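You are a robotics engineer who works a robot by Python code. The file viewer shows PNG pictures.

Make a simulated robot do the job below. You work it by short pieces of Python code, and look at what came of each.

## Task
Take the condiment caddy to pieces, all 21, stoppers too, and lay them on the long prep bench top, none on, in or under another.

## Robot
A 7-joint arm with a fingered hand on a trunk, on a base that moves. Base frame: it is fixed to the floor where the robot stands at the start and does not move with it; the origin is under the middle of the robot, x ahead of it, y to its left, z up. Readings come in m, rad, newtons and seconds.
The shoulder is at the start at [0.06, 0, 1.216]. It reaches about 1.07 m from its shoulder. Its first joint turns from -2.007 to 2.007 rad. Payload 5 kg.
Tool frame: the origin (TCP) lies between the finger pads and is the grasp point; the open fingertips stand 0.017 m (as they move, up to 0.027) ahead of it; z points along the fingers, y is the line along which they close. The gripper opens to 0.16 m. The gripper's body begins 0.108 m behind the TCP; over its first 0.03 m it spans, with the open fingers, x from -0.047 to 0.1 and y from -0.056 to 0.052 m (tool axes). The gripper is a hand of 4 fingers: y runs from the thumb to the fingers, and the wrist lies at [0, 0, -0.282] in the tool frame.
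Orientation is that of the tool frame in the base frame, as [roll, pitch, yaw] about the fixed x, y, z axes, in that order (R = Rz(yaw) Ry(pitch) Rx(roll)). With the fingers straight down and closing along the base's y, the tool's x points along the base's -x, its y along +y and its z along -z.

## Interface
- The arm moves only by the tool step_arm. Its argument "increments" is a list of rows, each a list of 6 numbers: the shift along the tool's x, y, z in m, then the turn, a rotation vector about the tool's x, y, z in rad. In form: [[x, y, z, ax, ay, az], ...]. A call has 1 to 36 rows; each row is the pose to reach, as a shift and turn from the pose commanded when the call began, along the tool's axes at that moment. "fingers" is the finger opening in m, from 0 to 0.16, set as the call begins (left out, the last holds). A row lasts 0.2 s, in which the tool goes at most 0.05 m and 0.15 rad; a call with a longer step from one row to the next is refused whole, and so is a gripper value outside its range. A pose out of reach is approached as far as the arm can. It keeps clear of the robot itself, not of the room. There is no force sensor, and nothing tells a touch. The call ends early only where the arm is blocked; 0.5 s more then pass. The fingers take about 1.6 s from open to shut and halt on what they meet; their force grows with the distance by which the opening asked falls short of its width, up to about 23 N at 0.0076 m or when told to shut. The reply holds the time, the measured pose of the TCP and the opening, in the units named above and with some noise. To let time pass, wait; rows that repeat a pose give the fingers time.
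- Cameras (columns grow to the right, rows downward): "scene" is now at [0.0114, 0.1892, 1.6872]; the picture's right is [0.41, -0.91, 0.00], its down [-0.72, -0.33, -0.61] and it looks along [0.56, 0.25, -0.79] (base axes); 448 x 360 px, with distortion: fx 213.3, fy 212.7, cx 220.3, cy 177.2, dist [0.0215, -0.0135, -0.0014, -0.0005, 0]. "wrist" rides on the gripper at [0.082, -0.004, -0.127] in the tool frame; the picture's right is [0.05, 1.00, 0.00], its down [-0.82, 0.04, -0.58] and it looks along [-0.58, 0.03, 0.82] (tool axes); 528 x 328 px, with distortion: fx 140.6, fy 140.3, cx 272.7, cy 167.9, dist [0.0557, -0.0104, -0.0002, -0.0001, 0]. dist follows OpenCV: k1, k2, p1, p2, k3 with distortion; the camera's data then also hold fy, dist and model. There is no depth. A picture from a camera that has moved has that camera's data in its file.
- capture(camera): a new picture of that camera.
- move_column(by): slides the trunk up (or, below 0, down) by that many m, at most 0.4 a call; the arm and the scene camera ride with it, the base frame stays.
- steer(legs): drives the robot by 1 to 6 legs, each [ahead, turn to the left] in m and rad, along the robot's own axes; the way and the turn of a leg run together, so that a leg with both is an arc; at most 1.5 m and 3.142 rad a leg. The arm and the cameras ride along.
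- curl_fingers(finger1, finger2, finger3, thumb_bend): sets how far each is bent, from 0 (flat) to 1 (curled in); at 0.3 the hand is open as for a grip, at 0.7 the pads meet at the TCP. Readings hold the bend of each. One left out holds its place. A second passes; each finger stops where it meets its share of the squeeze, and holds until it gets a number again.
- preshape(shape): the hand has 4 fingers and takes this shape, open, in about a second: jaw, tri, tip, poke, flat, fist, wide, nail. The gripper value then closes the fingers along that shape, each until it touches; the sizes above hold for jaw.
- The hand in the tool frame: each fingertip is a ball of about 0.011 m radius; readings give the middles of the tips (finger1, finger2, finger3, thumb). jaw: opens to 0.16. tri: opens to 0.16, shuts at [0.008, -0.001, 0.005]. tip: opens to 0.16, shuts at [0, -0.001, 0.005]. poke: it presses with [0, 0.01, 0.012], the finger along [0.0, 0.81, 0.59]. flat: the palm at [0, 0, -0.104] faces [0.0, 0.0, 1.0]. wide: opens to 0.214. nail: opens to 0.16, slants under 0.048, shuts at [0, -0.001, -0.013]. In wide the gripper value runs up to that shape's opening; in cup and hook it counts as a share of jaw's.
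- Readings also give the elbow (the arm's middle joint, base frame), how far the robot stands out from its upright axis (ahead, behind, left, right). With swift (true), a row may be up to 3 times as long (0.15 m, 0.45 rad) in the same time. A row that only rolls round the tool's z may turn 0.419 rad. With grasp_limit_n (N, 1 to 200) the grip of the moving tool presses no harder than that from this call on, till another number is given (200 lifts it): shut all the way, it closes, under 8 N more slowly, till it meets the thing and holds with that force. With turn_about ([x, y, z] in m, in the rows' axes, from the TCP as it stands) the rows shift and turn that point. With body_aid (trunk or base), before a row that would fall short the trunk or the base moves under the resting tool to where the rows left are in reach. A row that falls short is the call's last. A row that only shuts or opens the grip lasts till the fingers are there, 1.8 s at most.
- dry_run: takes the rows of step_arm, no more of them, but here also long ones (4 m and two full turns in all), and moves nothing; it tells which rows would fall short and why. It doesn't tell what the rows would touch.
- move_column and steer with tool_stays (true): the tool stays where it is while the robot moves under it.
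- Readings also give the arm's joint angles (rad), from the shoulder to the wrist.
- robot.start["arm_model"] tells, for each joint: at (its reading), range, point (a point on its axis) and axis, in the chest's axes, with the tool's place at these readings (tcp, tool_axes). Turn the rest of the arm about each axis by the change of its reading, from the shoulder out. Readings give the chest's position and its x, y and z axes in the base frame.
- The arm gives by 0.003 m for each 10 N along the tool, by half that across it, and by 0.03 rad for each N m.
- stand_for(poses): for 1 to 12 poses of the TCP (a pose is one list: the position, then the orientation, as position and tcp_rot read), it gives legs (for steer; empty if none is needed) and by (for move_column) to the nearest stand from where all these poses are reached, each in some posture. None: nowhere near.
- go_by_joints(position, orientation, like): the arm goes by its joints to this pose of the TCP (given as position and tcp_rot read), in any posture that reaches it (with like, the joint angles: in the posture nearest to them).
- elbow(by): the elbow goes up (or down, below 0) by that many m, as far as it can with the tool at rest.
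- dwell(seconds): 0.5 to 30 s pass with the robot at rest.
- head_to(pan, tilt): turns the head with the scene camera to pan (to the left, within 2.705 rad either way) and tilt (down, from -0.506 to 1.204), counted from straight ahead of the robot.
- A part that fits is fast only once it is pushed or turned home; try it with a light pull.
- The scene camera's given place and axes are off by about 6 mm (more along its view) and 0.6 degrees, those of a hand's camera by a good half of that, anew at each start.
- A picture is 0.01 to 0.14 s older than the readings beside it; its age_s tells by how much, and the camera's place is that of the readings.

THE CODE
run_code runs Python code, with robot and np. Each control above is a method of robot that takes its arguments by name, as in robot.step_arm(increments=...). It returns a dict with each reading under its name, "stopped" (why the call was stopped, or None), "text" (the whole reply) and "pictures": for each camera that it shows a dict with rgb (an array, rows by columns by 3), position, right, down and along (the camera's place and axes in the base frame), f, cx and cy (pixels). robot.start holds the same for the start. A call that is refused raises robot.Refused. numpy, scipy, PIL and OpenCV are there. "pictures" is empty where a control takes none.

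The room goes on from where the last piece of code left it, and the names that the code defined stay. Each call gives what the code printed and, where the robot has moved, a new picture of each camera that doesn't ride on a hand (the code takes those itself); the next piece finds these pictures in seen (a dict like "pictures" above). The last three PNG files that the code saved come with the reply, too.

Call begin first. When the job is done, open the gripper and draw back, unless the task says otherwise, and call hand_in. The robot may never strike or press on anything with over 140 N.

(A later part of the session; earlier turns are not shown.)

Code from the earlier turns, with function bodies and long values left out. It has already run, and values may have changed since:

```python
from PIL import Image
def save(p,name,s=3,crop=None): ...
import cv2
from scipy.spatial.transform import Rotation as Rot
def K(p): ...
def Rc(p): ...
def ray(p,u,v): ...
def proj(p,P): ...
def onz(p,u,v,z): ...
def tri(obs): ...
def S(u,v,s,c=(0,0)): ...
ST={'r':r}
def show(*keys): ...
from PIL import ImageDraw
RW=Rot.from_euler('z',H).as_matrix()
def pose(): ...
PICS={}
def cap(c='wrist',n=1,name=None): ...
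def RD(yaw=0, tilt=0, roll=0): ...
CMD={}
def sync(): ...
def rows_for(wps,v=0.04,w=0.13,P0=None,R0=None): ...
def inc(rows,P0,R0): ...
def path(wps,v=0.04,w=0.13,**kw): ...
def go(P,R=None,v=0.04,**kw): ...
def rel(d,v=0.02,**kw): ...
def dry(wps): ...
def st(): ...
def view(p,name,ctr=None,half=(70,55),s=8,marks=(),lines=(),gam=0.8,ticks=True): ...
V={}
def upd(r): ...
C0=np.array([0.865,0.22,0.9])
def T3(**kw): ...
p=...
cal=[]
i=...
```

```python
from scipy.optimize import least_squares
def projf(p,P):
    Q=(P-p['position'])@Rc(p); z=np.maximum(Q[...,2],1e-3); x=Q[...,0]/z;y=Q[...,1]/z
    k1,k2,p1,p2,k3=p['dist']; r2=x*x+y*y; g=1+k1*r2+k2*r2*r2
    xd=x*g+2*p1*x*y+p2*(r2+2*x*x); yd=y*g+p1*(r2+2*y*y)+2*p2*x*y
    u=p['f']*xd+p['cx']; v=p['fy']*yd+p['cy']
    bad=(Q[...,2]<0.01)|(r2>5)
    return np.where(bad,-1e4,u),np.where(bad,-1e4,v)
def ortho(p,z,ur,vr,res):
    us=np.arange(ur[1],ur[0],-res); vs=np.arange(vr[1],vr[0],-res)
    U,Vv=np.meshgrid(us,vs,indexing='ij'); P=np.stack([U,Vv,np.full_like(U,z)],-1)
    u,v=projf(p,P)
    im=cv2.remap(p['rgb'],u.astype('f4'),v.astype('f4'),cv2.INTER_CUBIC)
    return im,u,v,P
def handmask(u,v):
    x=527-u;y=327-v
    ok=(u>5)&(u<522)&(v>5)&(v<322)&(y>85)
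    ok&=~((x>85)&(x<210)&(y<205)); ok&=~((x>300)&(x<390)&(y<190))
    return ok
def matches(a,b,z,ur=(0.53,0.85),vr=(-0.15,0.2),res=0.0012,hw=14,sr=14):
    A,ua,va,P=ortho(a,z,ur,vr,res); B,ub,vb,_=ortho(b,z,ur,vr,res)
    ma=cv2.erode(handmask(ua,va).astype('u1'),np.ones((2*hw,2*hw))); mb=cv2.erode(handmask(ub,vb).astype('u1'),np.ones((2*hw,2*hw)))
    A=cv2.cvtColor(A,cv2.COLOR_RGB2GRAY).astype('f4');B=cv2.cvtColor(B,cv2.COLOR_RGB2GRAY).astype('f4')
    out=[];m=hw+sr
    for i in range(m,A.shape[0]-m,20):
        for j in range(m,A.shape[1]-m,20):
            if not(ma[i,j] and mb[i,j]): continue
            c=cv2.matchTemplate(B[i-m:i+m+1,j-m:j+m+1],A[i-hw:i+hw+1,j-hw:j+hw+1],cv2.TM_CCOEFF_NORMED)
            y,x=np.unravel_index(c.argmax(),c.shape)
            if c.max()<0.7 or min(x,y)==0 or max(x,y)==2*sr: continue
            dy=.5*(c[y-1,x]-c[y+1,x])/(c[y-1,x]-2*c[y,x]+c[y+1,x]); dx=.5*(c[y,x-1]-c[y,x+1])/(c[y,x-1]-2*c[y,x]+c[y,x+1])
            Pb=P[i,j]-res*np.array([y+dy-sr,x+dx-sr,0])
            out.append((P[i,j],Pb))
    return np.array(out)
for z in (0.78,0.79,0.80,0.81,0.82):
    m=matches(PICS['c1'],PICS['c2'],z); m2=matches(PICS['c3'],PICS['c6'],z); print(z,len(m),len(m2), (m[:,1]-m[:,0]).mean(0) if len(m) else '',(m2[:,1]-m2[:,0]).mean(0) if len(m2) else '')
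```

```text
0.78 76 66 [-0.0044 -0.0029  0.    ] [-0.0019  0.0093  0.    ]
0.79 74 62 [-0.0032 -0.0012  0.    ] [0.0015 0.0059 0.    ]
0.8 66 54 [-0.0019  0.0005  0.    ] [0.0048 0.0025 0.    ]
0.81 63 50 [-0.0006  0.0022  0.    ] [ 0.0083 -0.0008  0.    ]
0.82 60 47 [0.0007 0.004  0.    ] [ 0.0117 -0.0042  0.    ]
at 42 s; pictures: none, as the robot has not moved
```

```python
def und(p,u,v):
    x=cv2.undistortPoints(np.stack([u,v],-1).reshape(-1,1,2).astype(float),K(p),np.array(p['dist'],float))[:,0]
    return np.c_[x,np.ones(len(x))]
pairs=[]
for i in range(len(cal)):
    for j in range(i+1,len(cal)):
        a,b=PICS[cal[i]],PICS[cal[j]]
        m=matches(a,b,0.80)
        if len(m)>5: pairs.append((i,j,und(a,*projf(a,m[:,0])),und(b,*projf(b,m[:,1]))))
print(len(pairs),sum(len(x[2]) for x in pairs))
Rs=[Rc(PICS[c]) for c in cal]; Ps=[PICS[c]['position'] for c in cal]
def resid(x):
    dt,dr,z=x[:3],x[3:6],x[6]; e=x[7:].reshape(-1,6)
    cams=[(Ps[i]+Rs[i]@dt+e[i,:3],Rot.from_rotvec(e[i,3:]).as_matrix()@Rs[i]@Rot.from_rotvec(dr).as_matrix()) for i in range(len(cal))]
    out=[]
    for i,j,xa,xb in pairs:
        o,R=cams[i];d=xa@R.T;A=o+d*((z-o[2])/d[:,2:]);o,R=cams[j];d=xb@R.T;B=o+d*((z-o[2])/d[:,2:])
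        out.append((A-B)[:,:2].ravel()/0.001)
    out+= [(e[:,:3]/0.0005).ravel(),(e[:,3:]/0.002).ravel(),dt/0.005,dr/0.008]
    return np.concatenate(out)
x0=np.zeros(7+6*len(cal));x0[6]=0.8
s=least_squares(resid,x0,loss='soft_l1',x_scale=0.001)
print(s.x[:7],np.median(np.abs(s.fun))); print(s.x[7:].reshape(-1,6))
print(np.sqrt(np.diag(np.linalg.inv(s.jac.T@s.jac)))[:7])
```

```text
55 3793
[ 0.0007  0.0001  0.0022 -0.0067  0.0073  0.0044  0.8064] 0.07897217762684039
[[ 0.0005  0.0003 -0.0006 -0.0017  0.0029  0.0009]
 [-0.0001 -0.0001  0.0003 -0.0017 -0.0018 -0.    ]
 [-0.0002  0.0001 -0.0021 -0.0013 -0.0006  0.0007]
 [ 0.0001 -0.0001  0.0013 -0.0021 -0.0009  0.0004]
 [-0.0004  0.0002 -0.0012  0.001  -0.0004  0.0002]
 [-0.     -0.0002  0.0002 -0.0003  0.0006  0.0006]
 [-0.0008 -0.0009  0.0019 -0.0004 -0.0004 -0.0001]
 [ 0.0003  0.0002 -0.0012  0.0009 -0.0039 -0.0006]
 [ 0.0007  0.0001  0.0002 -0.001  -0.0004 -0.0014]
 [ 0.0003 -0.0003 -0.0001 -0.0011 -0.0015  0.0001]
 [-0.0004  0.0002  0.0005 -0.0021 -0.0016 -0.0005]]
[0.0005 0.0008 0.0023 0.0009 0.0028 0.0039 0.0025]
at 42 s; pictures: none, as the robot has not moved
```

```python
DT,DR=s.x[:3].copy(),s.x[3:6].copy(); ZT=0.806
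def fix(p):
    if p.get('fixed') or p['cam']!='wrist': return p
    R=Rc(p); p['position']=p['position']+R@DT; R=R@Rot.from_rotvec(DR).as_matrix()
    p['right'],p['down'],p['along']=R.T; p['fixed']=True; return p
for p in PICS.values(): fix(p)
_cap=cap
def cap(c='wrist',n=2,name=None): return fix(_cap(c,n,name))
print('red',T3(p1=(523,603),p2=(663,552),p3=(433,515)))
print('white',T3(p1=(760,565),p2=(738,418),p3=(597,622)))
print('yellow',T3(p1=(652,262),p2=(440,318),p3=(805,406)))
print('purple',T3(p1=(460,290),p2=(347,432)))
print('green tip',T3(p1=(372,395),p2=(445,502),p3=(466,302)))
print('blue tip',T3(p1=(817,318),p2=(633,236),p3=(808,492)))
print('ring top',T3(p1=(588,200),p2=(548,200),p3=(645,230)))
print('ysp',T3(p1=(670,190),p2=(415,250),p3=(858,353)))
print('psp',T3(p1=(427,235),p3=(657,257)))
print('rsp',T3(p1=(502,642),p2=(708,562)))
go([0.66,0.05,0.97],RD(0,0))
def tipsW():
    P,R=pose(); return [P+R@np.array(t) for t in ST['r']['fingertips']]
def grip(w,lim=None,n=1):
    kw={'fingers':float(w)}
    if lim: kw['grasp_limit_n']=lim
    return upd(robot.step_arm(increments=[[0]*6]*n,**kw))
ims=[]
for sh in ('tip','tri','nail'):
    upd(robot.preshape(shape=sh))
    for w in (0.04,0.0):
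        grip(w); st(); print(ST['r']['fingertips'])
        p=cap(); ims.append(view(p,'tmp',(264,170),(100,75),3,marks=tipsW()))
def sheet(ims,name,nc=2):
    w,h=ims[0].size; nr=(len(ims)+nc-1)//nc
    S_=Image.new('RGB',(w*nc,h*nr))
    for i,im in enumerate(ims): S_.paste(im,((i%nc)*w,(i//nc)*h))
    S_.save(name+'.png')
sheet(ims,'sh')
```

```text
red (array([0.8164, 0.2283, 0.9068]), array([0.0027, 0.0021, 0.0009]))
white (array([0.8338, 0.158 , 0.9055]), array([0.0016, 0.0019, 0.0003]))
yellow (array([0.9552, 0.1895, 0.9041]), array([0.0024, 0.0029, 0.0005]))
purple (array([0.9363, 0.2593, 0.9062]), array([0.003, 0.003]))
green tip (array([0.8678, 0.2787, 0.9383]), array([0.003 , 0.0029, 0.0005]))
blue tip (array([0.9021, 0.1396, 0.9401]), array([0.0029, 0.0019, 0.0011]))
ring top (array([0.8902, 0.2112, 1.0002]), array([0.0051, 0.004 , 0.0023]))
ysp (array([0.9724, 0.1843, 0.9246]), array([0.0023, 0.0023, 0.0001]))
psp (array([0.9499, 0.2708, 0.9245]), array([0., 0.]))
rsp (array([0.7973, 0.2339, 0.9244]), array([0.002, 0.002]))
t 46.9 P [0.6594 0.0509 0.9675] err [-0.0006  0.0009 -0.0025] rerr [-0.0016 -0.003   0.0064] w 0.0372 tip bend [0.05, 0.64, 0.03, 0.6] q [0.476, 0.525, 0.339, 1.979, -0.469, 0.787, -1.737]
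[[0.0302, 0.1186, -0.0094], [-0.0004, 0.0246, 0.0047], [-0.0296, 0.1234, -0.0134], [-0.0005, -0.0307, 0.0024]]
t 48.8 P [0.6594 0.0509 0.9675] err [-0.0006  0.0009 -0.0025] rerr [-0.0016 -0.003   0.0064] w 0.0 tip bend [0.05, 0.71, 0.04, 0.7] q [0.476, 0.525, 0.339, 1.979, -0.469, 0.787, -1.737]
[[0.0302, 0.1186, -0.0094], [-0.0001, 0.0063, 0.0062], [-0.03, 0.1217, -0.012], [-0.0002, -0.0124, 0.0044]]
t 52.5 P [0.6594 0.0509 0.9675] err [-0.0006  0.0009 -0.0025] rerr [-0.0016 -0.003   0.0064] w 0.0407 tri bend [0.6, 0.6, 0.02, 0.6] q [0.476, 0.525, 0.339, 1.979, -0.469, 0.787, -1.737]
[[0.0297, 0.0302, 0.0061], [0.0001, 0.0309, 0.0061], [-0.0298, 0.1229, -0.013], [0.0, -0.0333, 0.0038]]
t 54.4 P [0.6594 0.0509 0.9675] err [-0.0006  0.0009 -0.0025] rerr [-0.0016 -0.003   0.0064] w 0.0002 tri bend [0.72, 0.71, 0.04, 0.7] q [0.476, 0.525, 0.339, 1.979, -0.469, 0.787, -1.737]
[[0.0294, 0.0037, 0.006], [0.0001, 0.0078, 0.0067], [-0.0298, 0.1194, -0.0113], [-0.0006, -0.0109, 0.0038]]
t 58.4 P [0.6594 0.0509 0.9675] err [-0.0006  0.0009 -0.0025] rerr [-0.0016 -0.003   0.0064] w 0.0376 nail bend [0.02, 0.66, 0.04, 0.5] q [0.476, 0.525, 0.339, 1.979, -0.469, 0.787, -1.737]
[[0.0308, 0.122, -0.0128], [-0.0004, 0.0286, -0.0116], [-0.0298, 0.1205, -0.0115], [0.0, -0.0331, -0.014]]
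t 60.5 P [0.6594 0.0509 0.9675] err [-0.0006  0.0009 -0.0025] rerr [-0.0016 -0.003   0.0064] w 0.0001 nail bend [0.03, 0.75, 0.01, 0.84] q [0.476, 0.525, 0.339, 1.979, -0.469, 0.787, -1.737]
[[0.0303, 0.1217, -0.012], [0.0005, 0.0086, -0.0112], [-0.0295, 0.1246, -0.0152], [0.0003, -0.013, -0.0135]]
at 61 s; pictures: scene, tmp.png, sh.png
```

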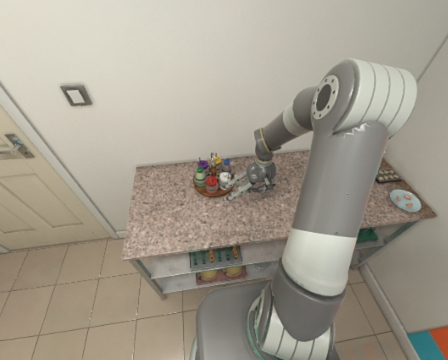

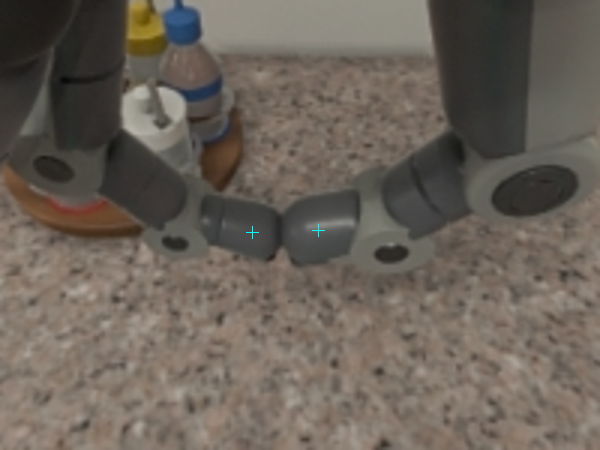

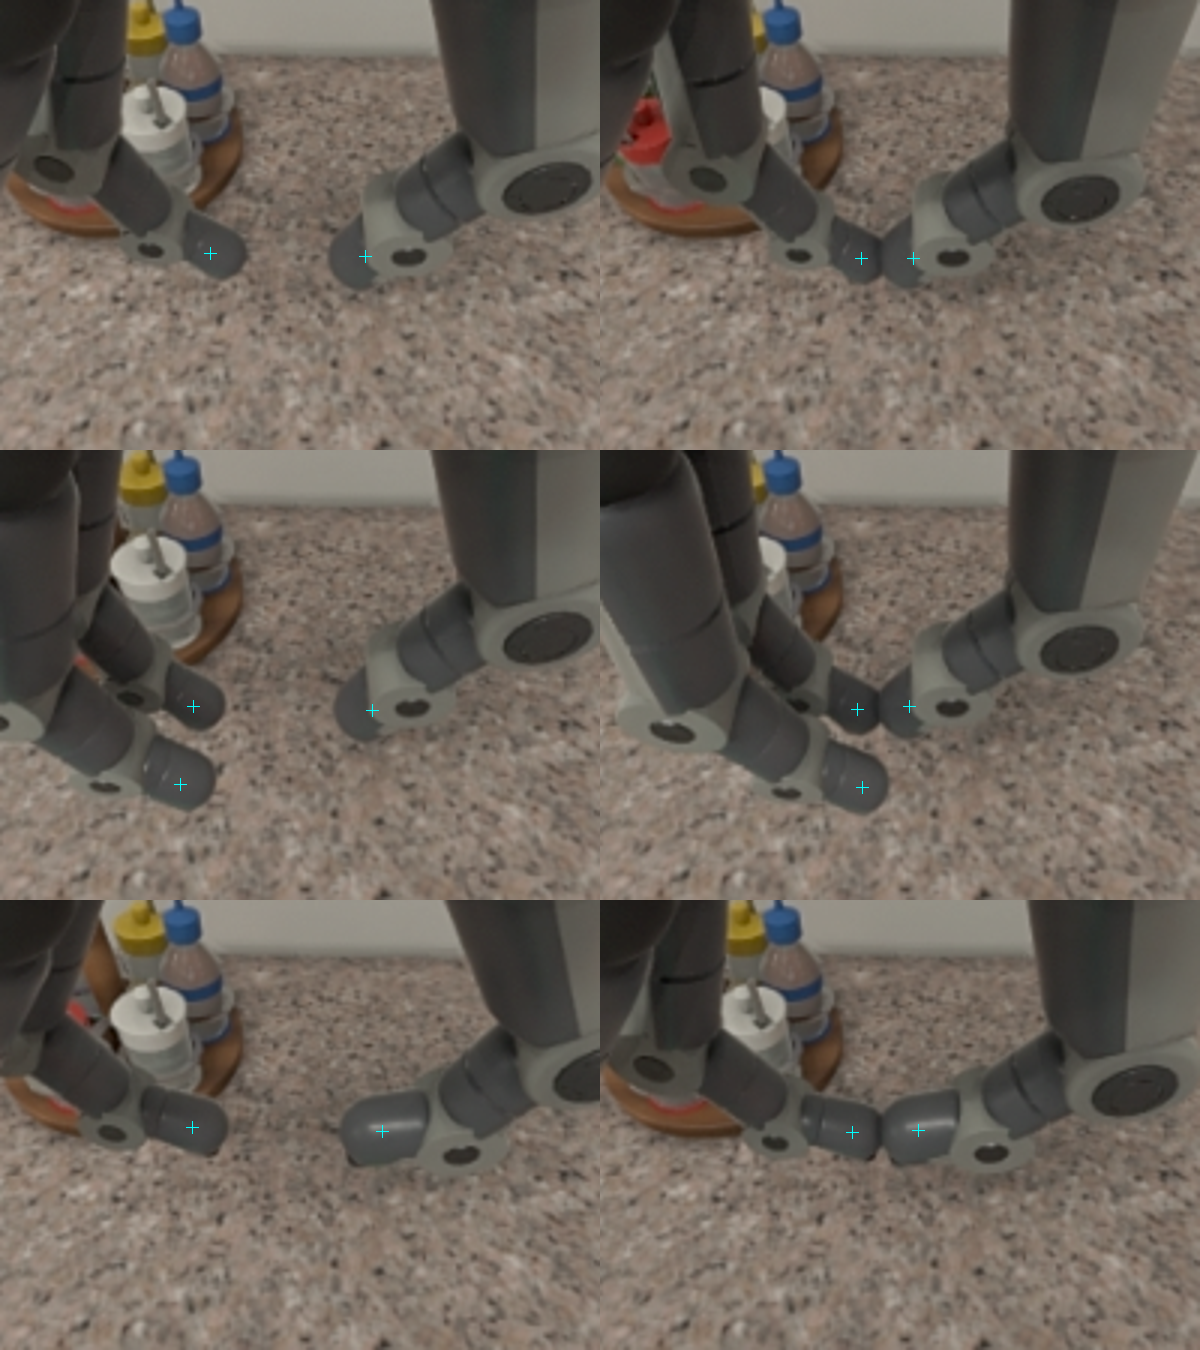

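```python
upd(robot.preshape(shape='wide'))
def look(name,ctr=None,half=(70,60),s=8,n=3,**kw):
    upd(robot.dwell(seconds=0.5)); p=cap(n=n,name=name); return view(p,name,ctr,half,s,**kw)
C0=np.array([0.885,0.209,0.90])
path([([0.66,0.2,0.97],RD(0,20)),([0.76,0.21,0.92],RD(0,25))]); st()
look('q1',C0,(100,90),6)
path([([0.70,0.21,1.0],RD(0,15)),([0.72,0.34,1.0],RD(-55,15)),([0.80,0.33,0.95],RD(-55,15))]); st()
look('q2',C0,(100,90),6)
path([([0.72,0.34,1.0],RD(-55,15)),([0.68,0.21,1.0],RD(0,10)),([0.72,0.08,1.0],RD(50,15)),([0.80,0.09,0.95],RD(55,15))]); st()
look('q3',C0,(100,90),6)
```

```text
t 63.5 P [0.7578 0.2112 0.9191] err [-0.0022  0.0012 -0.0009] rerr [0.0012 0.0033 0.0013] w 0.2133 wide bend [0.09, 0.08, 0.08, 0.0] q [-0.194, 0.627, -0.061, 2.047, -0.672, 0.061, -0.777]
t 67.3 P [0.7995 0.3311 0.9496] err [-0.0005  0.0011 -0.0004] rerr [0.0035 0.0028 0.0035] w 0.2133 wide bend [0.09, 0.08, 0.08, 0.0] q [-0.363, 0.831, 0.049, 1.45, -0.654, 0.991, -0.209]
t 72.4 P [0.7994 0.0888 0.9465] err [-0.0006 -0.0012 -0.0035] rerr [-0.0012  0.0008  0.0013] w 0.2133 wide bend [0.09, 0.08, 0.08, 0.0] q [0.681, 0.874, 0.688, 1.625, -0.632, 0.822, -2.649]
at 73 s; pictures: scene, q1.png, q2.png, q3.png
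```

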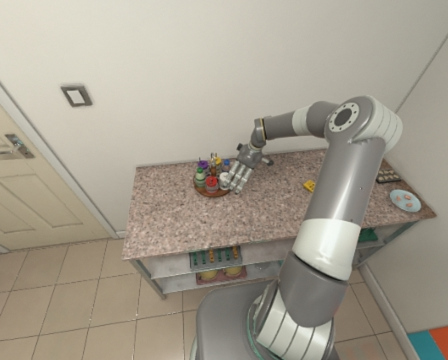

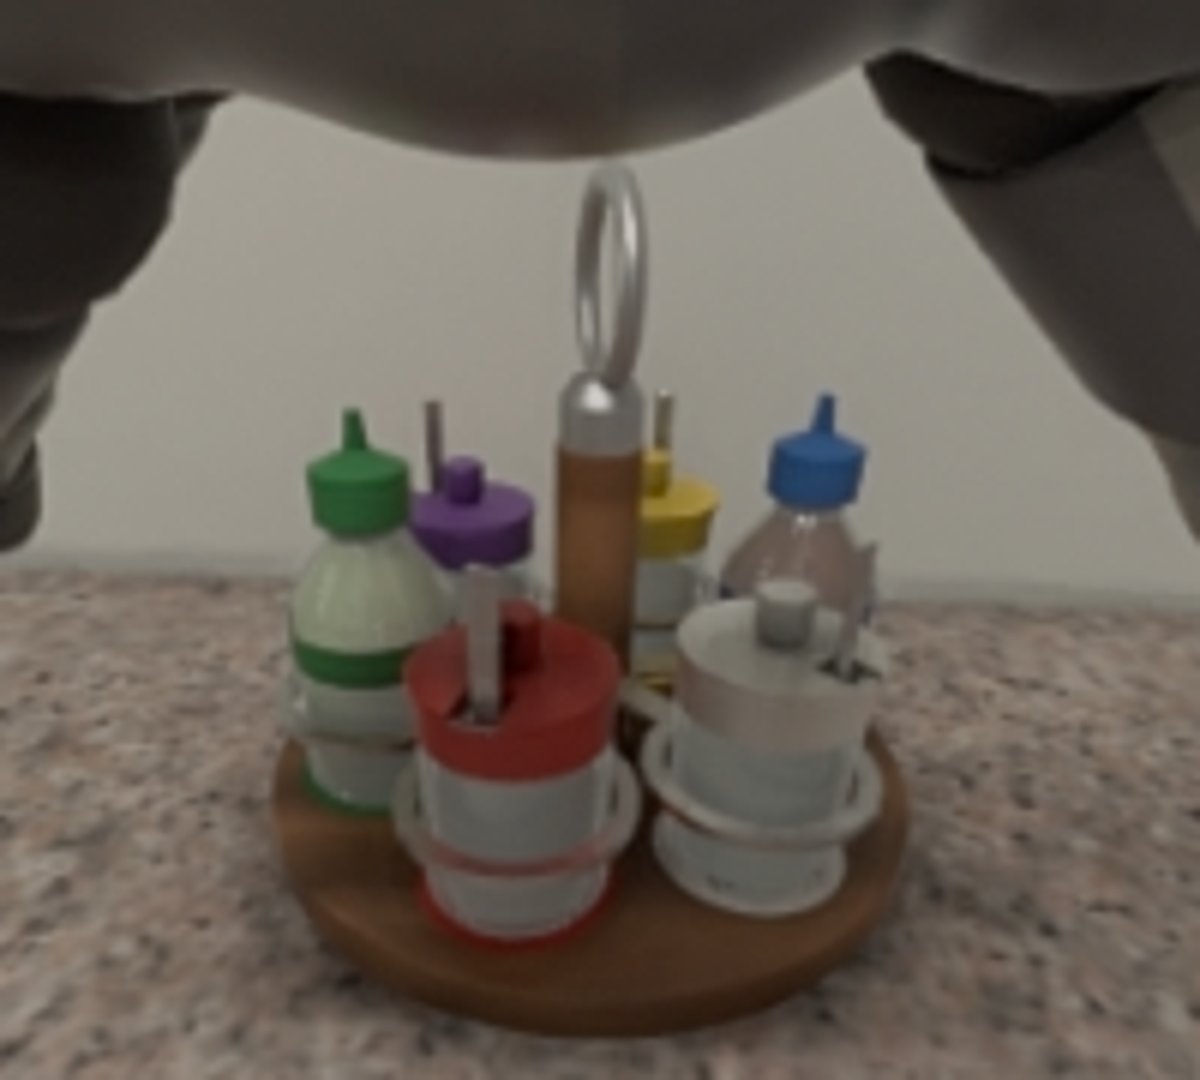

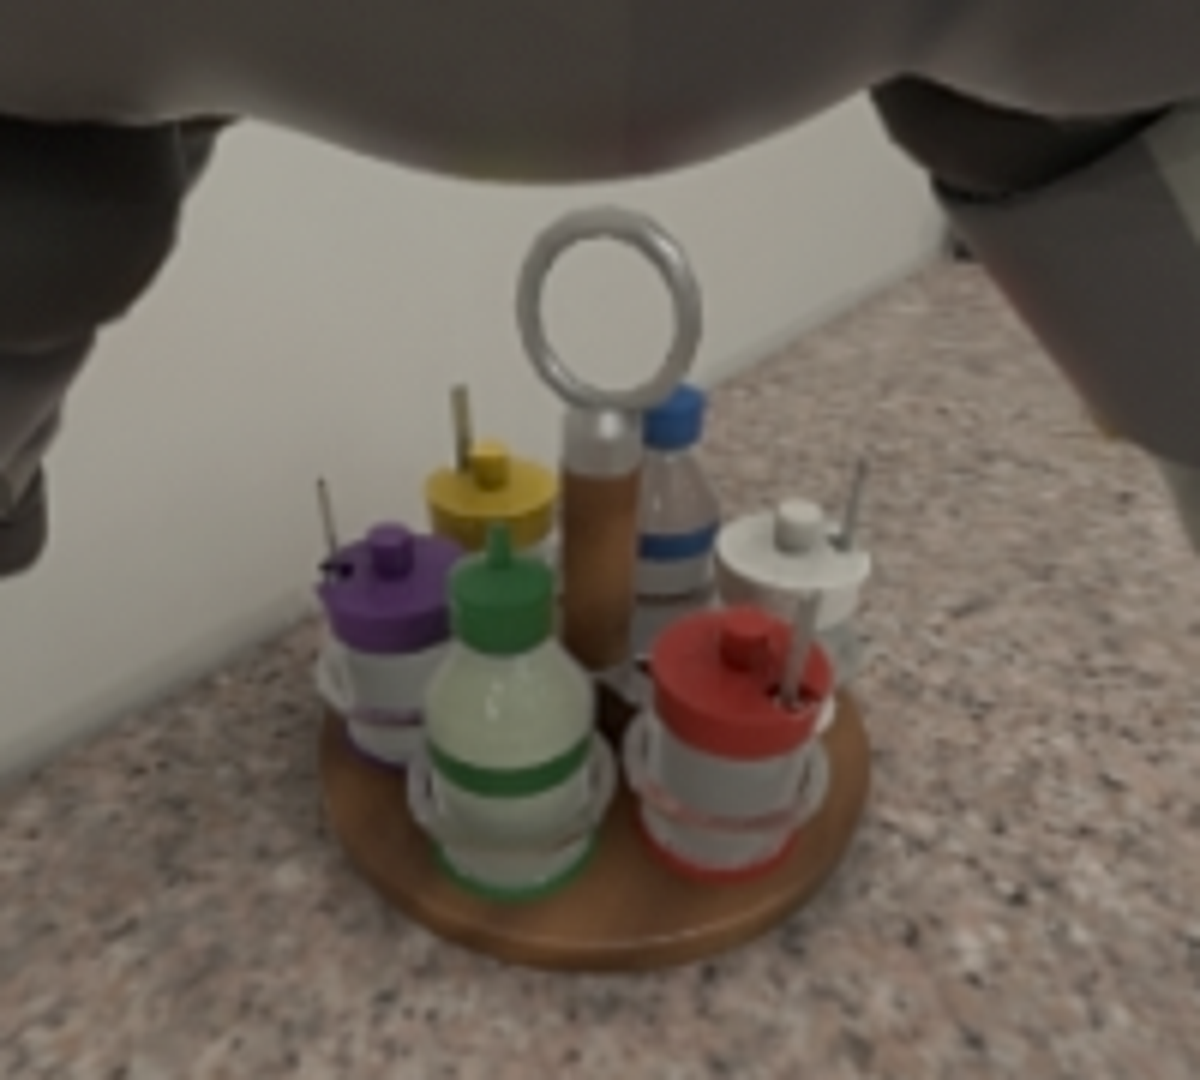

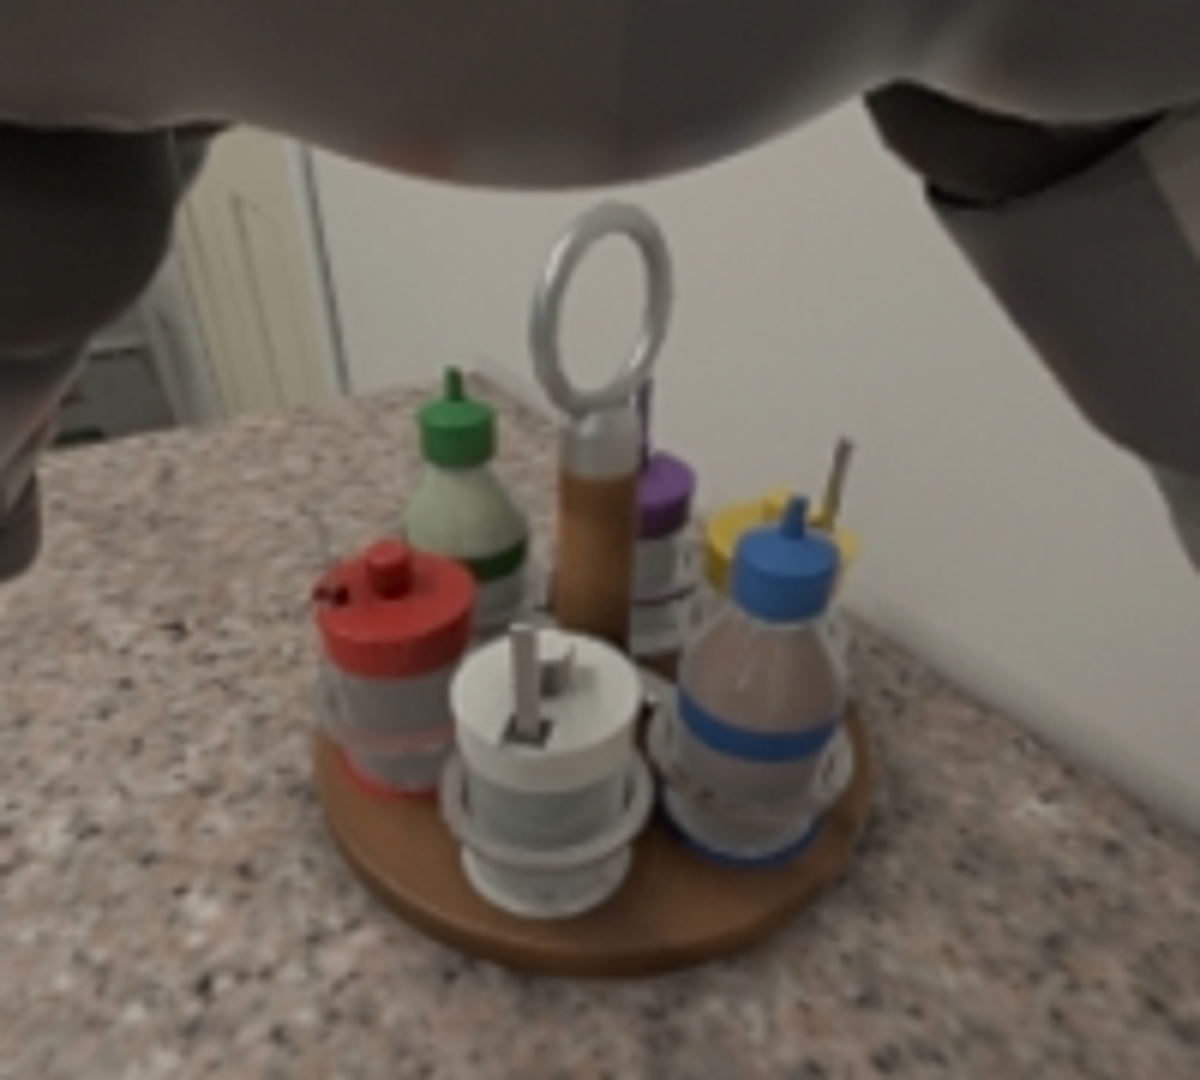

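```python
F={}
for k,kw in dict(
 red=dict(q1=(516,612),q2=(744,629),q3=(389,551)),
 white=dict(q1=(787,592),q2=(800,513),q3=(552,650)),
 yellow=dict(q1=(652,457),q2=(490,451),q3=(783,497)),
 purple=dict(q1=(463,465),q2=(391,535)),
 green=dict(q1=(351,411),q2=(499,529),q3=(454,370)),
 blue=dict(q1=(826,397),q3=(798,500)),
 ring=dict(q1=(610,273),q2=(609,311),q3=(602,310)),
 rsp=dict(q1=(482,568),q2=(812,595),q3=(317,510)),
 wsp=dict(q1=(870,544),q2=(862,459),q3=(523,627)),
 ysp=dict(q1=(665,394),q2=(459,387),q3=(847,440)),
 psp=dict(q1=(433,402),q2=(321,481),q3=(648,380)),
 rsp0=dict(q1=(485,706),q2=(791,696),q3=(332,592)),
 wsp0=dict(q1=(846,670),q2=(846,542),q3=(529,730)),
 ).items():
    P,e=T3(**kw);F[k]=P;print(k,P,e)
def circ(c,r,z,n=40): 
    t=np.linspace(0,2*np.pi,n); return np.c_[c[0]+r*np.cos(t),c[1]+r*np.sin(t),np.full(n,z)]
def rimfit(obs,x0):
    # obs: list of (viewname,(x,y)) points on a horizontal circle
    O=[V[k](*xy) for k,xy in obs]
    def f(x): return [np.linalg.norm(onz(*o,x[2])[:2]-x[:2])-x[3] for o in O]
    s=least_squares(f,x0); return s.x,np.abs(s.fun).max()
print('redlid',rimfit([('q1',(405,672)),('q1',(621,675)),('q1',(540,727)),('q2',(652,665)),('q2',(835,672)),('q2',(735,718)),('q2',(745,608)),('q3',(476,592)),('q3',(400,645)),('q3',(318,600))],[.816,.228,.89,.025]))
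print('whitelid',rimfit([('q1',(677,640)),('q1',(780,690)),('q2',(717,552)),('q2',(870,562)),('q2',(795,595)),('q3',(450,693)),('q3',(642,695)),('q3',(550,758)),('q3',(545,630))],[.834,.158,.89,.025]))
print('tray top',rimfit([('q1',(273,815)),('q1',(908,820)),('q1',(600,1003)),('q1',(400,950)),('q1',(800,950)),('q2',(320,765)),('q2',(870,770)),('q2',(600,945)),('q3',(312,755)),('q3',(875,770)),('q3',(600,950))],[.885,.209,.82,.1]))
print('red bottom',rimfit([('q1',(422,890)),('q1',(612,890)),('q1',(515,948)),('q2',(722,885)),('q2',(642,825)),('q3',(400,800))],[.816,.228,.82,.025]))
print('green cap',rimfit([('q1',(306,472)),('q1',(410,472)),('q1',(358,490)),('q2',(451,578)),('q2',(555,578)),('q2',(502,612)),('q3',(418,418)),('q3',(496,418)),('q3',(457,438))],[.868,.279,.92,.015]))
```

```text
red [0.8174 0.2283 0.9041] [0.0015 0.0026 0.0013]
white [0.8352 0.157  0.9041] [0.0016 0.002  0.0015]
yellow [0.9525 0.1881 0.9052] [0.0004 0.0011 0.0007]
purple [0.9332 0.2583 0.9056] [0.0007 0.0007]
green [0.8679 0.277  0.9397] [0.0013 0.0014 0.0012]
blue [0.9045 0.1391 0.9394] [0.0003 0.0003]
ring [0.884  0.2071 0.9746] [0.001  0.001  0.0006]
rsp [0.7983 0.2321 0.9241] [0.0015 0.0013 0.0013]
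wsp [0.8208 0.145  0.9241] [0.0007 0.001  0.0004]
ysp [0.9726 0.1829 0.9241] [0.001  0.0011 0.0008]
psp [0.951  0.2699 0.9235] [0.0015 0.0008 0.0011]
rsp0 [0.7974 0.2336 0.8911] [0.0006 0.0018 0.0021]
wsp0 [0.8203 0.1436 0.8908] [0.0007 0.0011 0.0009]
redlid (array([0.8175, 0.2266, 0.8891, 0.0273]), np.float64(0.002415898639111066))
whitelid (array([0.8349, 0.1576, 0.89  , 0.0281]), np.float64(0.003969164466876847))
tray top (array([0.8855, 0.2079, 0.819 , 0.1098]), np.float64(0.002063824051313126))
red bottom (array([0.8151, 0.2279, 0.8191, 0.0274]), np.float64(0.002313888352619302))
green cap (array([0.8679, 0.2762, 0.9223, 0.0149]), np.float64(0.0033412793171387813))
at 73 s; pictures: none, as the robot has not moved
```

```python
C=np.array([0.8852,0.2078])
path([([0.72,0.08,1.03],RD(45,10)),([0.66,0.15,1.10],RD(0,0))])
upd(robot.preshape(shape='tip')); grip(0.04)
upd(robot.dwell(seconds=0.5)); p=cap(n=3,name='e1')
im,_,_,_=ortho(p,ZT,(0.4,1.1),(-0.5,0.8),0.001)
def gridim(im,ur,vr,res,name,step=0.1):
    I=Image.fromarray((255*(im/255.)**0.8).astype('u1'));d=ImageDraw.Draw(I)
    for u in np.arange(np.ceil(ur[0]/step)*step,ur[1],step):
        y=(ur[1]-u)/res; d.line([0,y,12,y],fill=(0,255,255)); d.text((14,y-5),'%.2f'%u,fill=(0,255,255))
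        for v in np.arange(np.ceil(vr[0]/step)*step,vr[1],step):
            x=(vr[1]-v)/res; d.line([x-3,y,x+3,y],fill=(0,255,255));d.line([x,y-3,x,y+3],fill=(0,255,255)); d.text((x-10,2),'%.2f'%v,fill=(0,255,255))
    I.save(name+'.png'); return I
gridim(im,(0.4,1.1),(-0.5,0.8),0.001,'a')
view(p,'f',(264,180),(130,90),5)
print(ST['r']['fingertips'],RW.T@np.array(ST['r']['chest position']))
```

```text
[[0.0298, 0.1223, -0.0132], [0.0002, 0.0312, 0.0064], [-0.0295, 0.1249, -0.0151], [0.0002, -0.0333, 0.0043]] [0.1145 0.1424 1.2166]
at 79 s; pictures: scene, a.png, f.png
```

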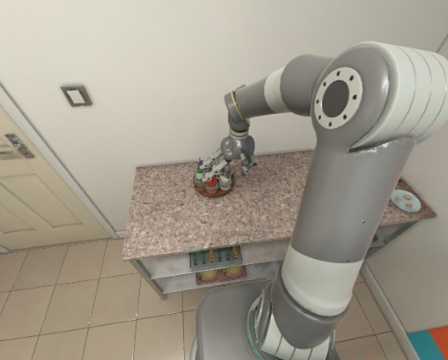

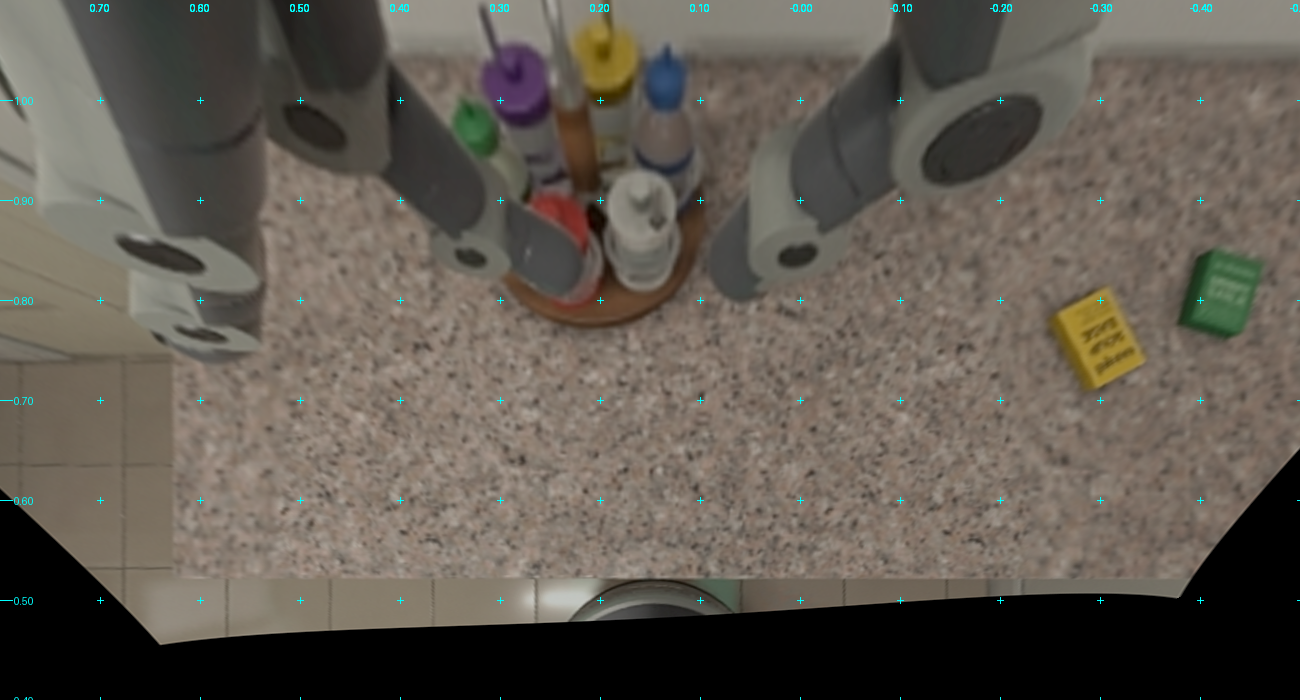

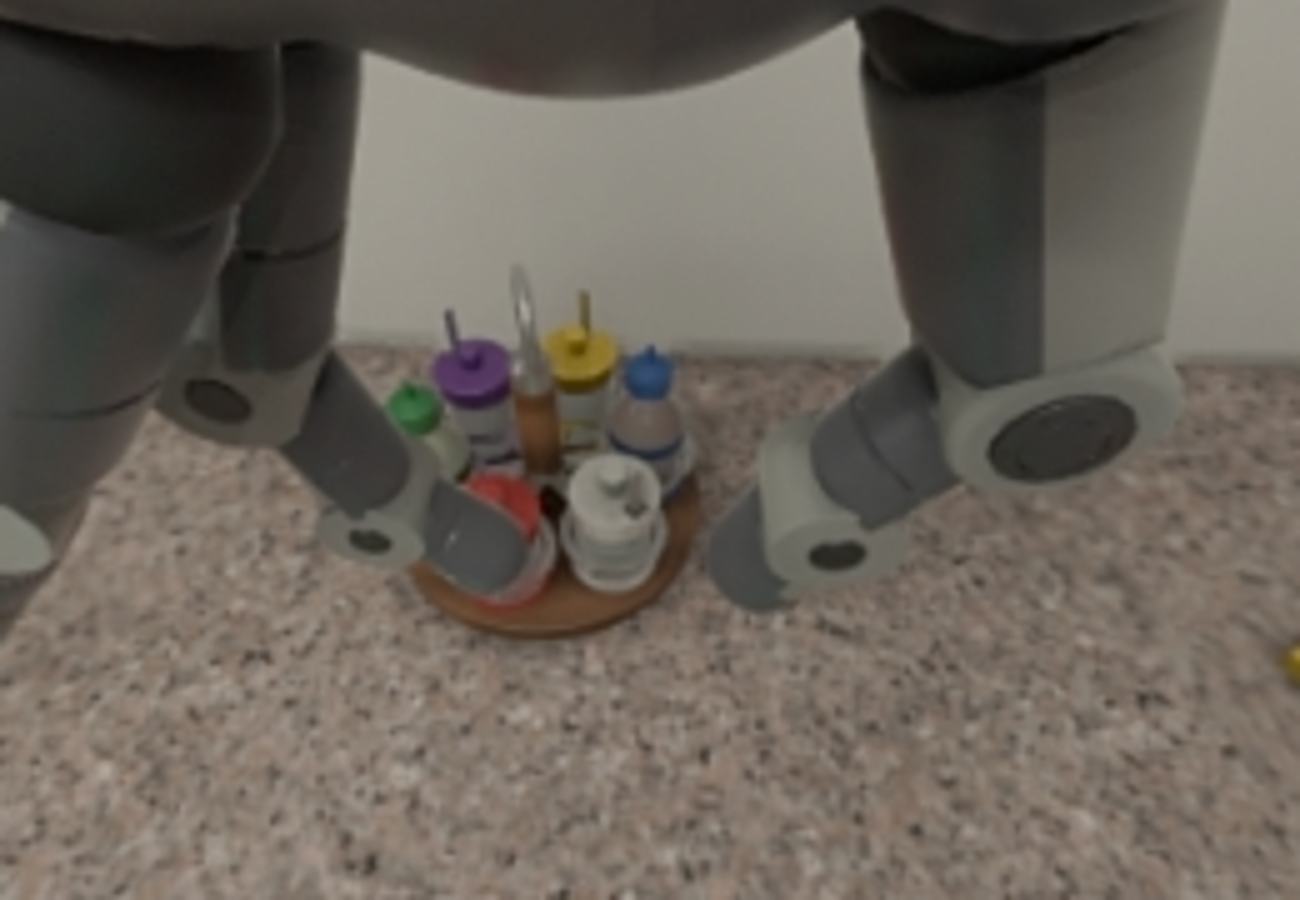

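```python
def toolpt(name,xy,x=0.0):
    p,u,v=V[name](*xy); o,d=ray(p,u,v); P,R=p['tool']; o=R.T@(o-P); d=R.T@d
    return o+d*(x-o[0])/d[0]
for n,xy,x in [('f dip',(370,541),.011),('f pip',(217,402),.012),('t dip',(837,555),.013),('t pip',(1062,437),.016),('f tip low',(490,595),0),('f tip in',(530,550),0),('t tip low',(760,608),0),('t in',(709,555),0),('t dip low',(860,583),.013),('t pip low',(1060,490),.016),('t pip out',(1180,400),.016),('f dip out',(318,530),.011)]:
    print(n,toolpt('f',xy,x))
r=upd(robot.steer(legs=[[0.065,0]])); print(r['text']); sync(); CMD['R']=RD(0,0)
go([0.76,0.21,1.06],RD(0,0),fingers=0.12); st()
look('g',C0,(70,60),8,marks=[F[k] for k in ('red','white','yellow','purple','green','blue','ring')])
```

```text
f dip [ 0.011   0.0457 -0.0108]
f pip [ 0.012   0.0569 -0.0488]
t dip [ 0.013  -0.0408 -0.0156]
t pip [ 0.016  -0.0601 -0.0516]
f tip low [0.     0.03   0.0294]
f tip in [0.     0.0181 0.0078]
t tip low [ 0.     -0.0359  0.0301]
t in [ 0.     -0.0211  0.0069]
t dip low [ 0.013  -0.0475 -0.0061]
t pip low [ 0.016  -0.0654 -0.0403]
t pip out [ 0.016  -0.07   -0.0588]
f dip out [ 0.011   0.0545 -0.014 ]
time: 80.5
position: [0.6108, 0.4217, 1.1007]
tcp_rot: [3.141, -0.001, -2.746]
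gripper_width: 0.0394
shape: tip
bend: [0.03, 0.6, 0.01, 0.6]
fingertips: [[0.0297, 0.1221, -0.0122], [0.0005, 0.0311, 0.0066], [-0.0295, 0.1249, -0.0151], [0.0002, -0.0333, 0.0043]]
joint angles: [0.487, 0.323, 0.581, 1.913, -0.52, 1.134, -1.679]
elbow: [0.3227, 0.2341, 1.5735]
trunk travel left (down, up): [-0.825, 0.165]
robot x, y, heading: [0.1104, 0.2006, 0.401]
stands out: [0.602, 0.302, 0.345, 0.345]
chest position: [0.1096, 0.2003, 1.216]
chest axes: [[0.9191, 0.3941, 0.0014], [-0.3941, 0.9191, -0.0001], [-0.0013, -0.0004, 1.0]]
head pan, tilt: [-0.148, 0.85]
t 81.4 P [0.7644 0.212  1.0625] err [0.0044 0.002  0.0025] rerr [0.0026 0.004  0.0054] w 0.1106 tip bend [0.03, 0.41, 0.01, 0.44] q [0.321, 0.475, 0.56, 1.81, -0.606, 1.11, -1.491]
at 82 s; pictures: scene, g.png
```

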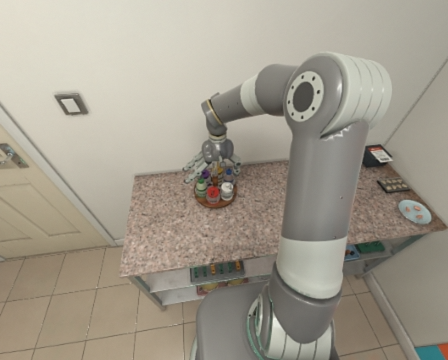

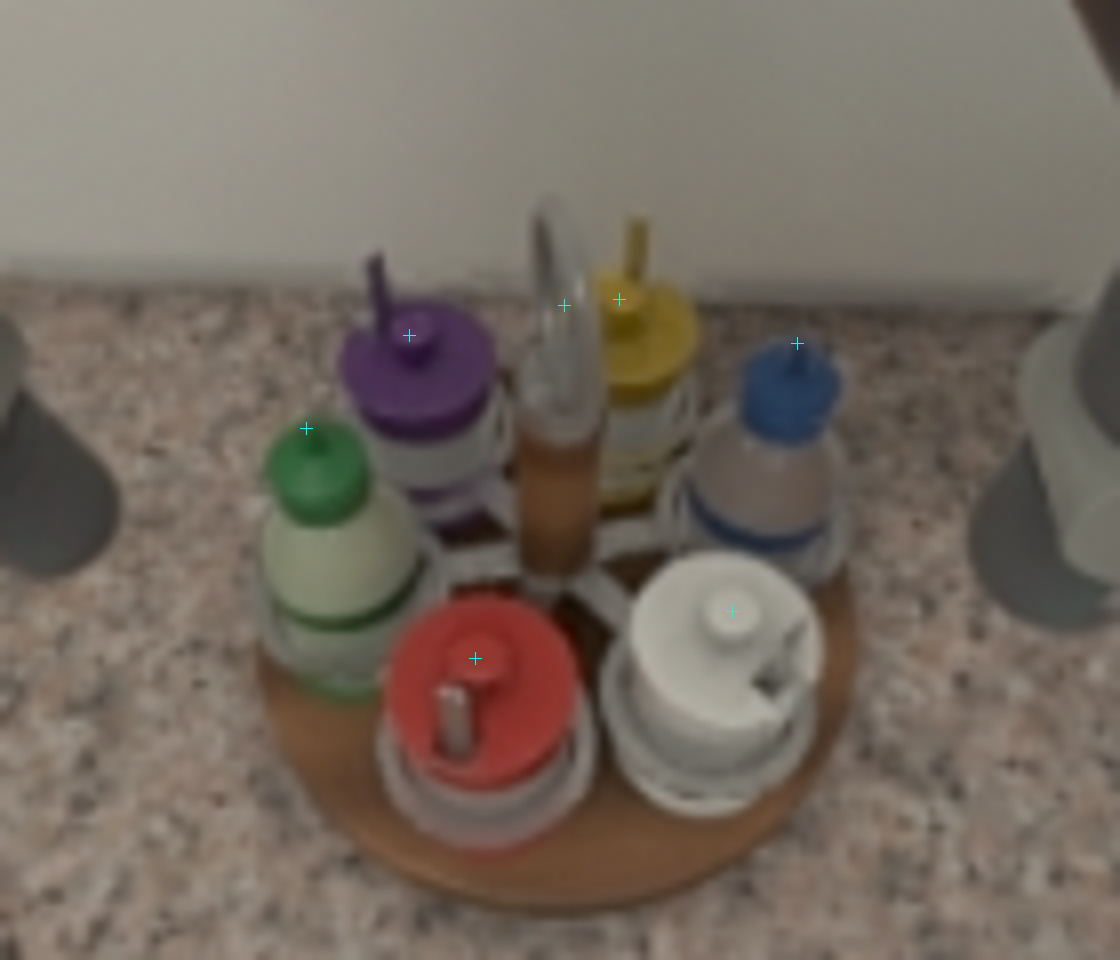

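```python
def blend(g=0.5):
    P,R=pose(); CMD['P']=CMD['P']+g*(P-CMD['P'])
    CMD['R']=CMD['R']@Rot.from_rotvec(0.6*g*Rot.from_matrix(CMD['R'].T@R).as_rotvec()).as_matrix()
def fgo(P,R,v=0.04,**kw):
    r=go(P,R,v,**kw); blend(); return r
def zaxis(name,xy,c,r):
    # height of the point on the near side of a vertical cylinder
    p,u,v=V[name](*xy);o,d=ray(p,u,v);D=np.linalg.norm(np.array(c[:2])-o[:2])-r
    return o[2]+d[2]*D/np.linalg.norm(d[:2])
print('finial bottom',zaxis('q1',(600,457),C,.013),zaxis('q2',(600,478),C,.013),zaxis('q3',(597,480),C,.013),'top',zaxis('q1',(600,402),C,0),zaxis('q1',(600,372),C,0),'sleeve bottom',zaxis('q2',(597,670),C,.013),zaxis('g',(555,578),C,.013))
print('ring ends',onz(*V['q2'](517,305),0.9746),onz(*V['q2'](701,315),0.9746),onz(*V['q3'](530,320),0.9746),onz(*V['q3'](673,295),0.9746))
blend(0.8)
fgo([C[0],C[1],1.06],RD(12),fingers=0.05); st()
fgo([C[0],C[1],0.98],RD(12),0.02); st()
fgo([C[0],C[1],0.939],RD(12),0.01); st()
look('g',[C[0],C[1],0.93],(100,80),6,marks=tipsW()+[[C[0],C[1],0.932]])
```

```text
finial bottom 0.9286929638043374 0.927331792570202 0.9277920326416393 top 0.9411556121222004 0.9495852214787239 sleeve bottom 0.8489748761382989 0.8529599332549573
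ring ends [0.9057 0.2221 0.9746] [0.8589 0.1965 0.9746] [0.8619 0.2091 0.9746] [0.9108 0.2078 0.9746]
t 83.2 P [0.8841 0.205  1.0561] err [-0.0005 -0.0014 -0.002 ] rerr [0.0003 0.0014 0.0006] w 0.0626 tip bend [0.04, 0.56, 0.01, 0.52] q [0.234, 0.759, 0.518, 1.353, -0.761, 1.333, -1.819]
t 84.5 P [0.8845 0.2074 0.9789] err [-0.0003 -0.0002 -0.0005] rerr [ 0.0011 -0.0007  0.0013] w 0.049 tip bend [0.01, 0.58, 0.01, 0.58] q [0.218, 0.853, 0.492, 1.401, -0.757, 1.168, -1.723]
t 86.0 P [0.8856 0.2075 0.9394] err [ 0.0002 -0.0001  0.0002] rerr [ 0.0004 -0.0014 -0.0008] w 0.049 tip bend [0.01, 0.58, 0.01, 0.58] q [0.208, 0.909, 0.475, 1.408, -0.761, 1.094, -1.682]
at 87 s; pictures: scene, g.png
```

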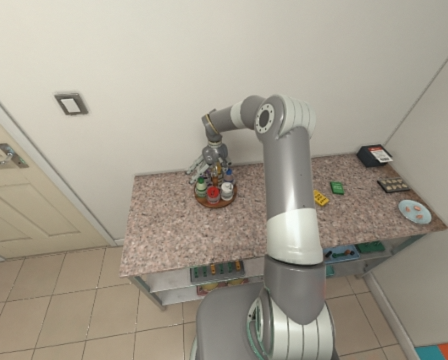

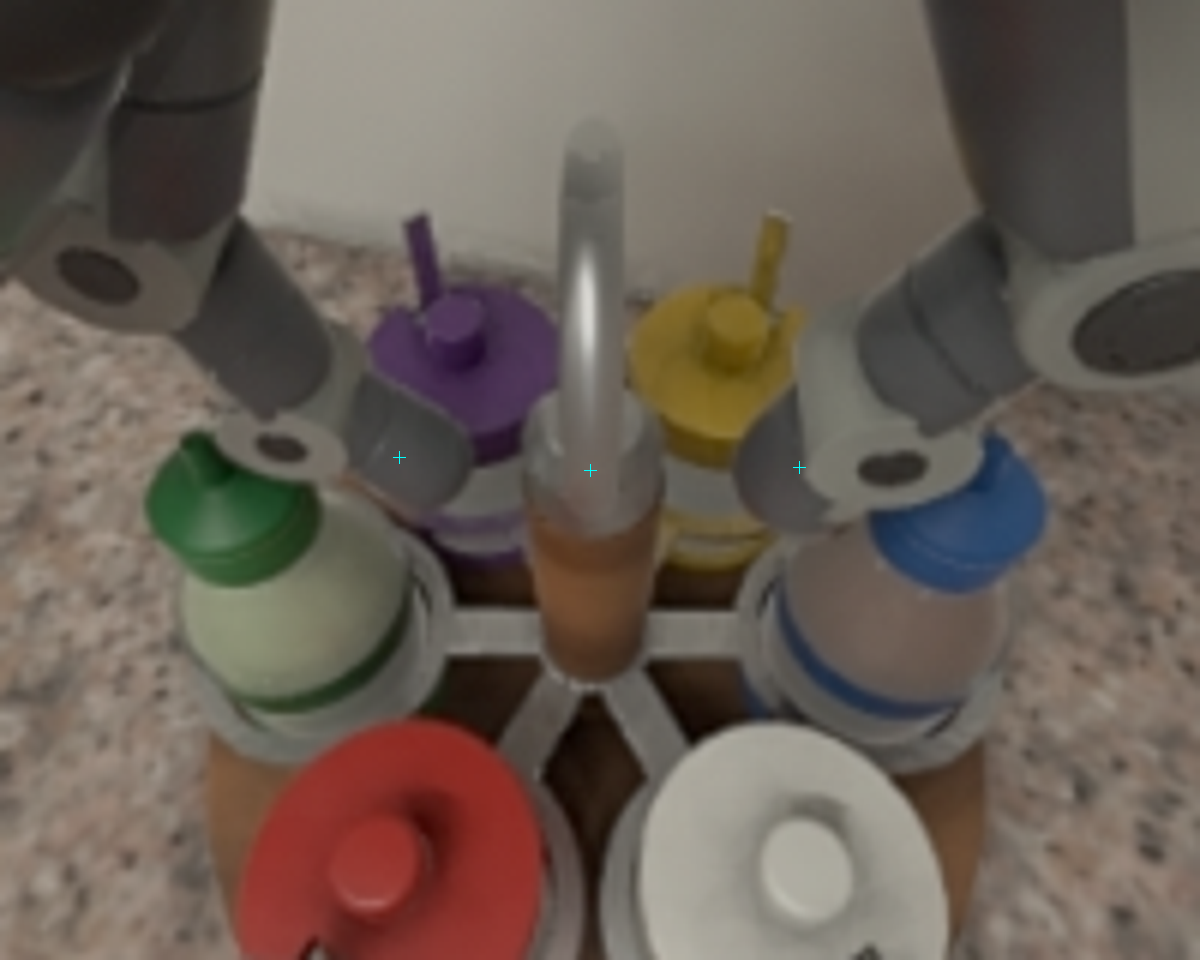

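```python
grip(0.0,12); st(); print(ST['r']['fingertips'])
a=look('g1',(270,180),(100,120),3)
rel([0,0,0.008],0.002); st()
b=look('g2',(270,180),(100,120),3)
sheet([a,b],'sh')
```

```text
t 88.5 P [0.8856 0.208  0.9393] err [0.0002 0.0003 0.0001] rerr [ 0.0004 -0.0004  0.0032] w 0.0222 tip bend [0.11, 0.65, 0.12, 0.65] q [0.208, 0.908, 0.475, 1.408, -0.761, 1.093, -1.681]
[[0.03, 0.1137, -0.0057], [0.0004, 0.0218, 0.0061], [-0.0301, 0.1128, -0.0061], [0.0004, -0.0216, 0.0037]]
t 90.1 P [0.8845 0.2068 0.9423] err [-0.001  -0.0008 -0.0049] rerr [-0.0018  0.0016  0.0012] w 0.0212 tip bend [0.24, 0.64, 0.23, 0.65] q [0.209, 0.904, 0.476, 1.407, -0.757, 1.105, -1.689]
at 91 s; pictures: scene, g1.png, g2.png, sh.png
```

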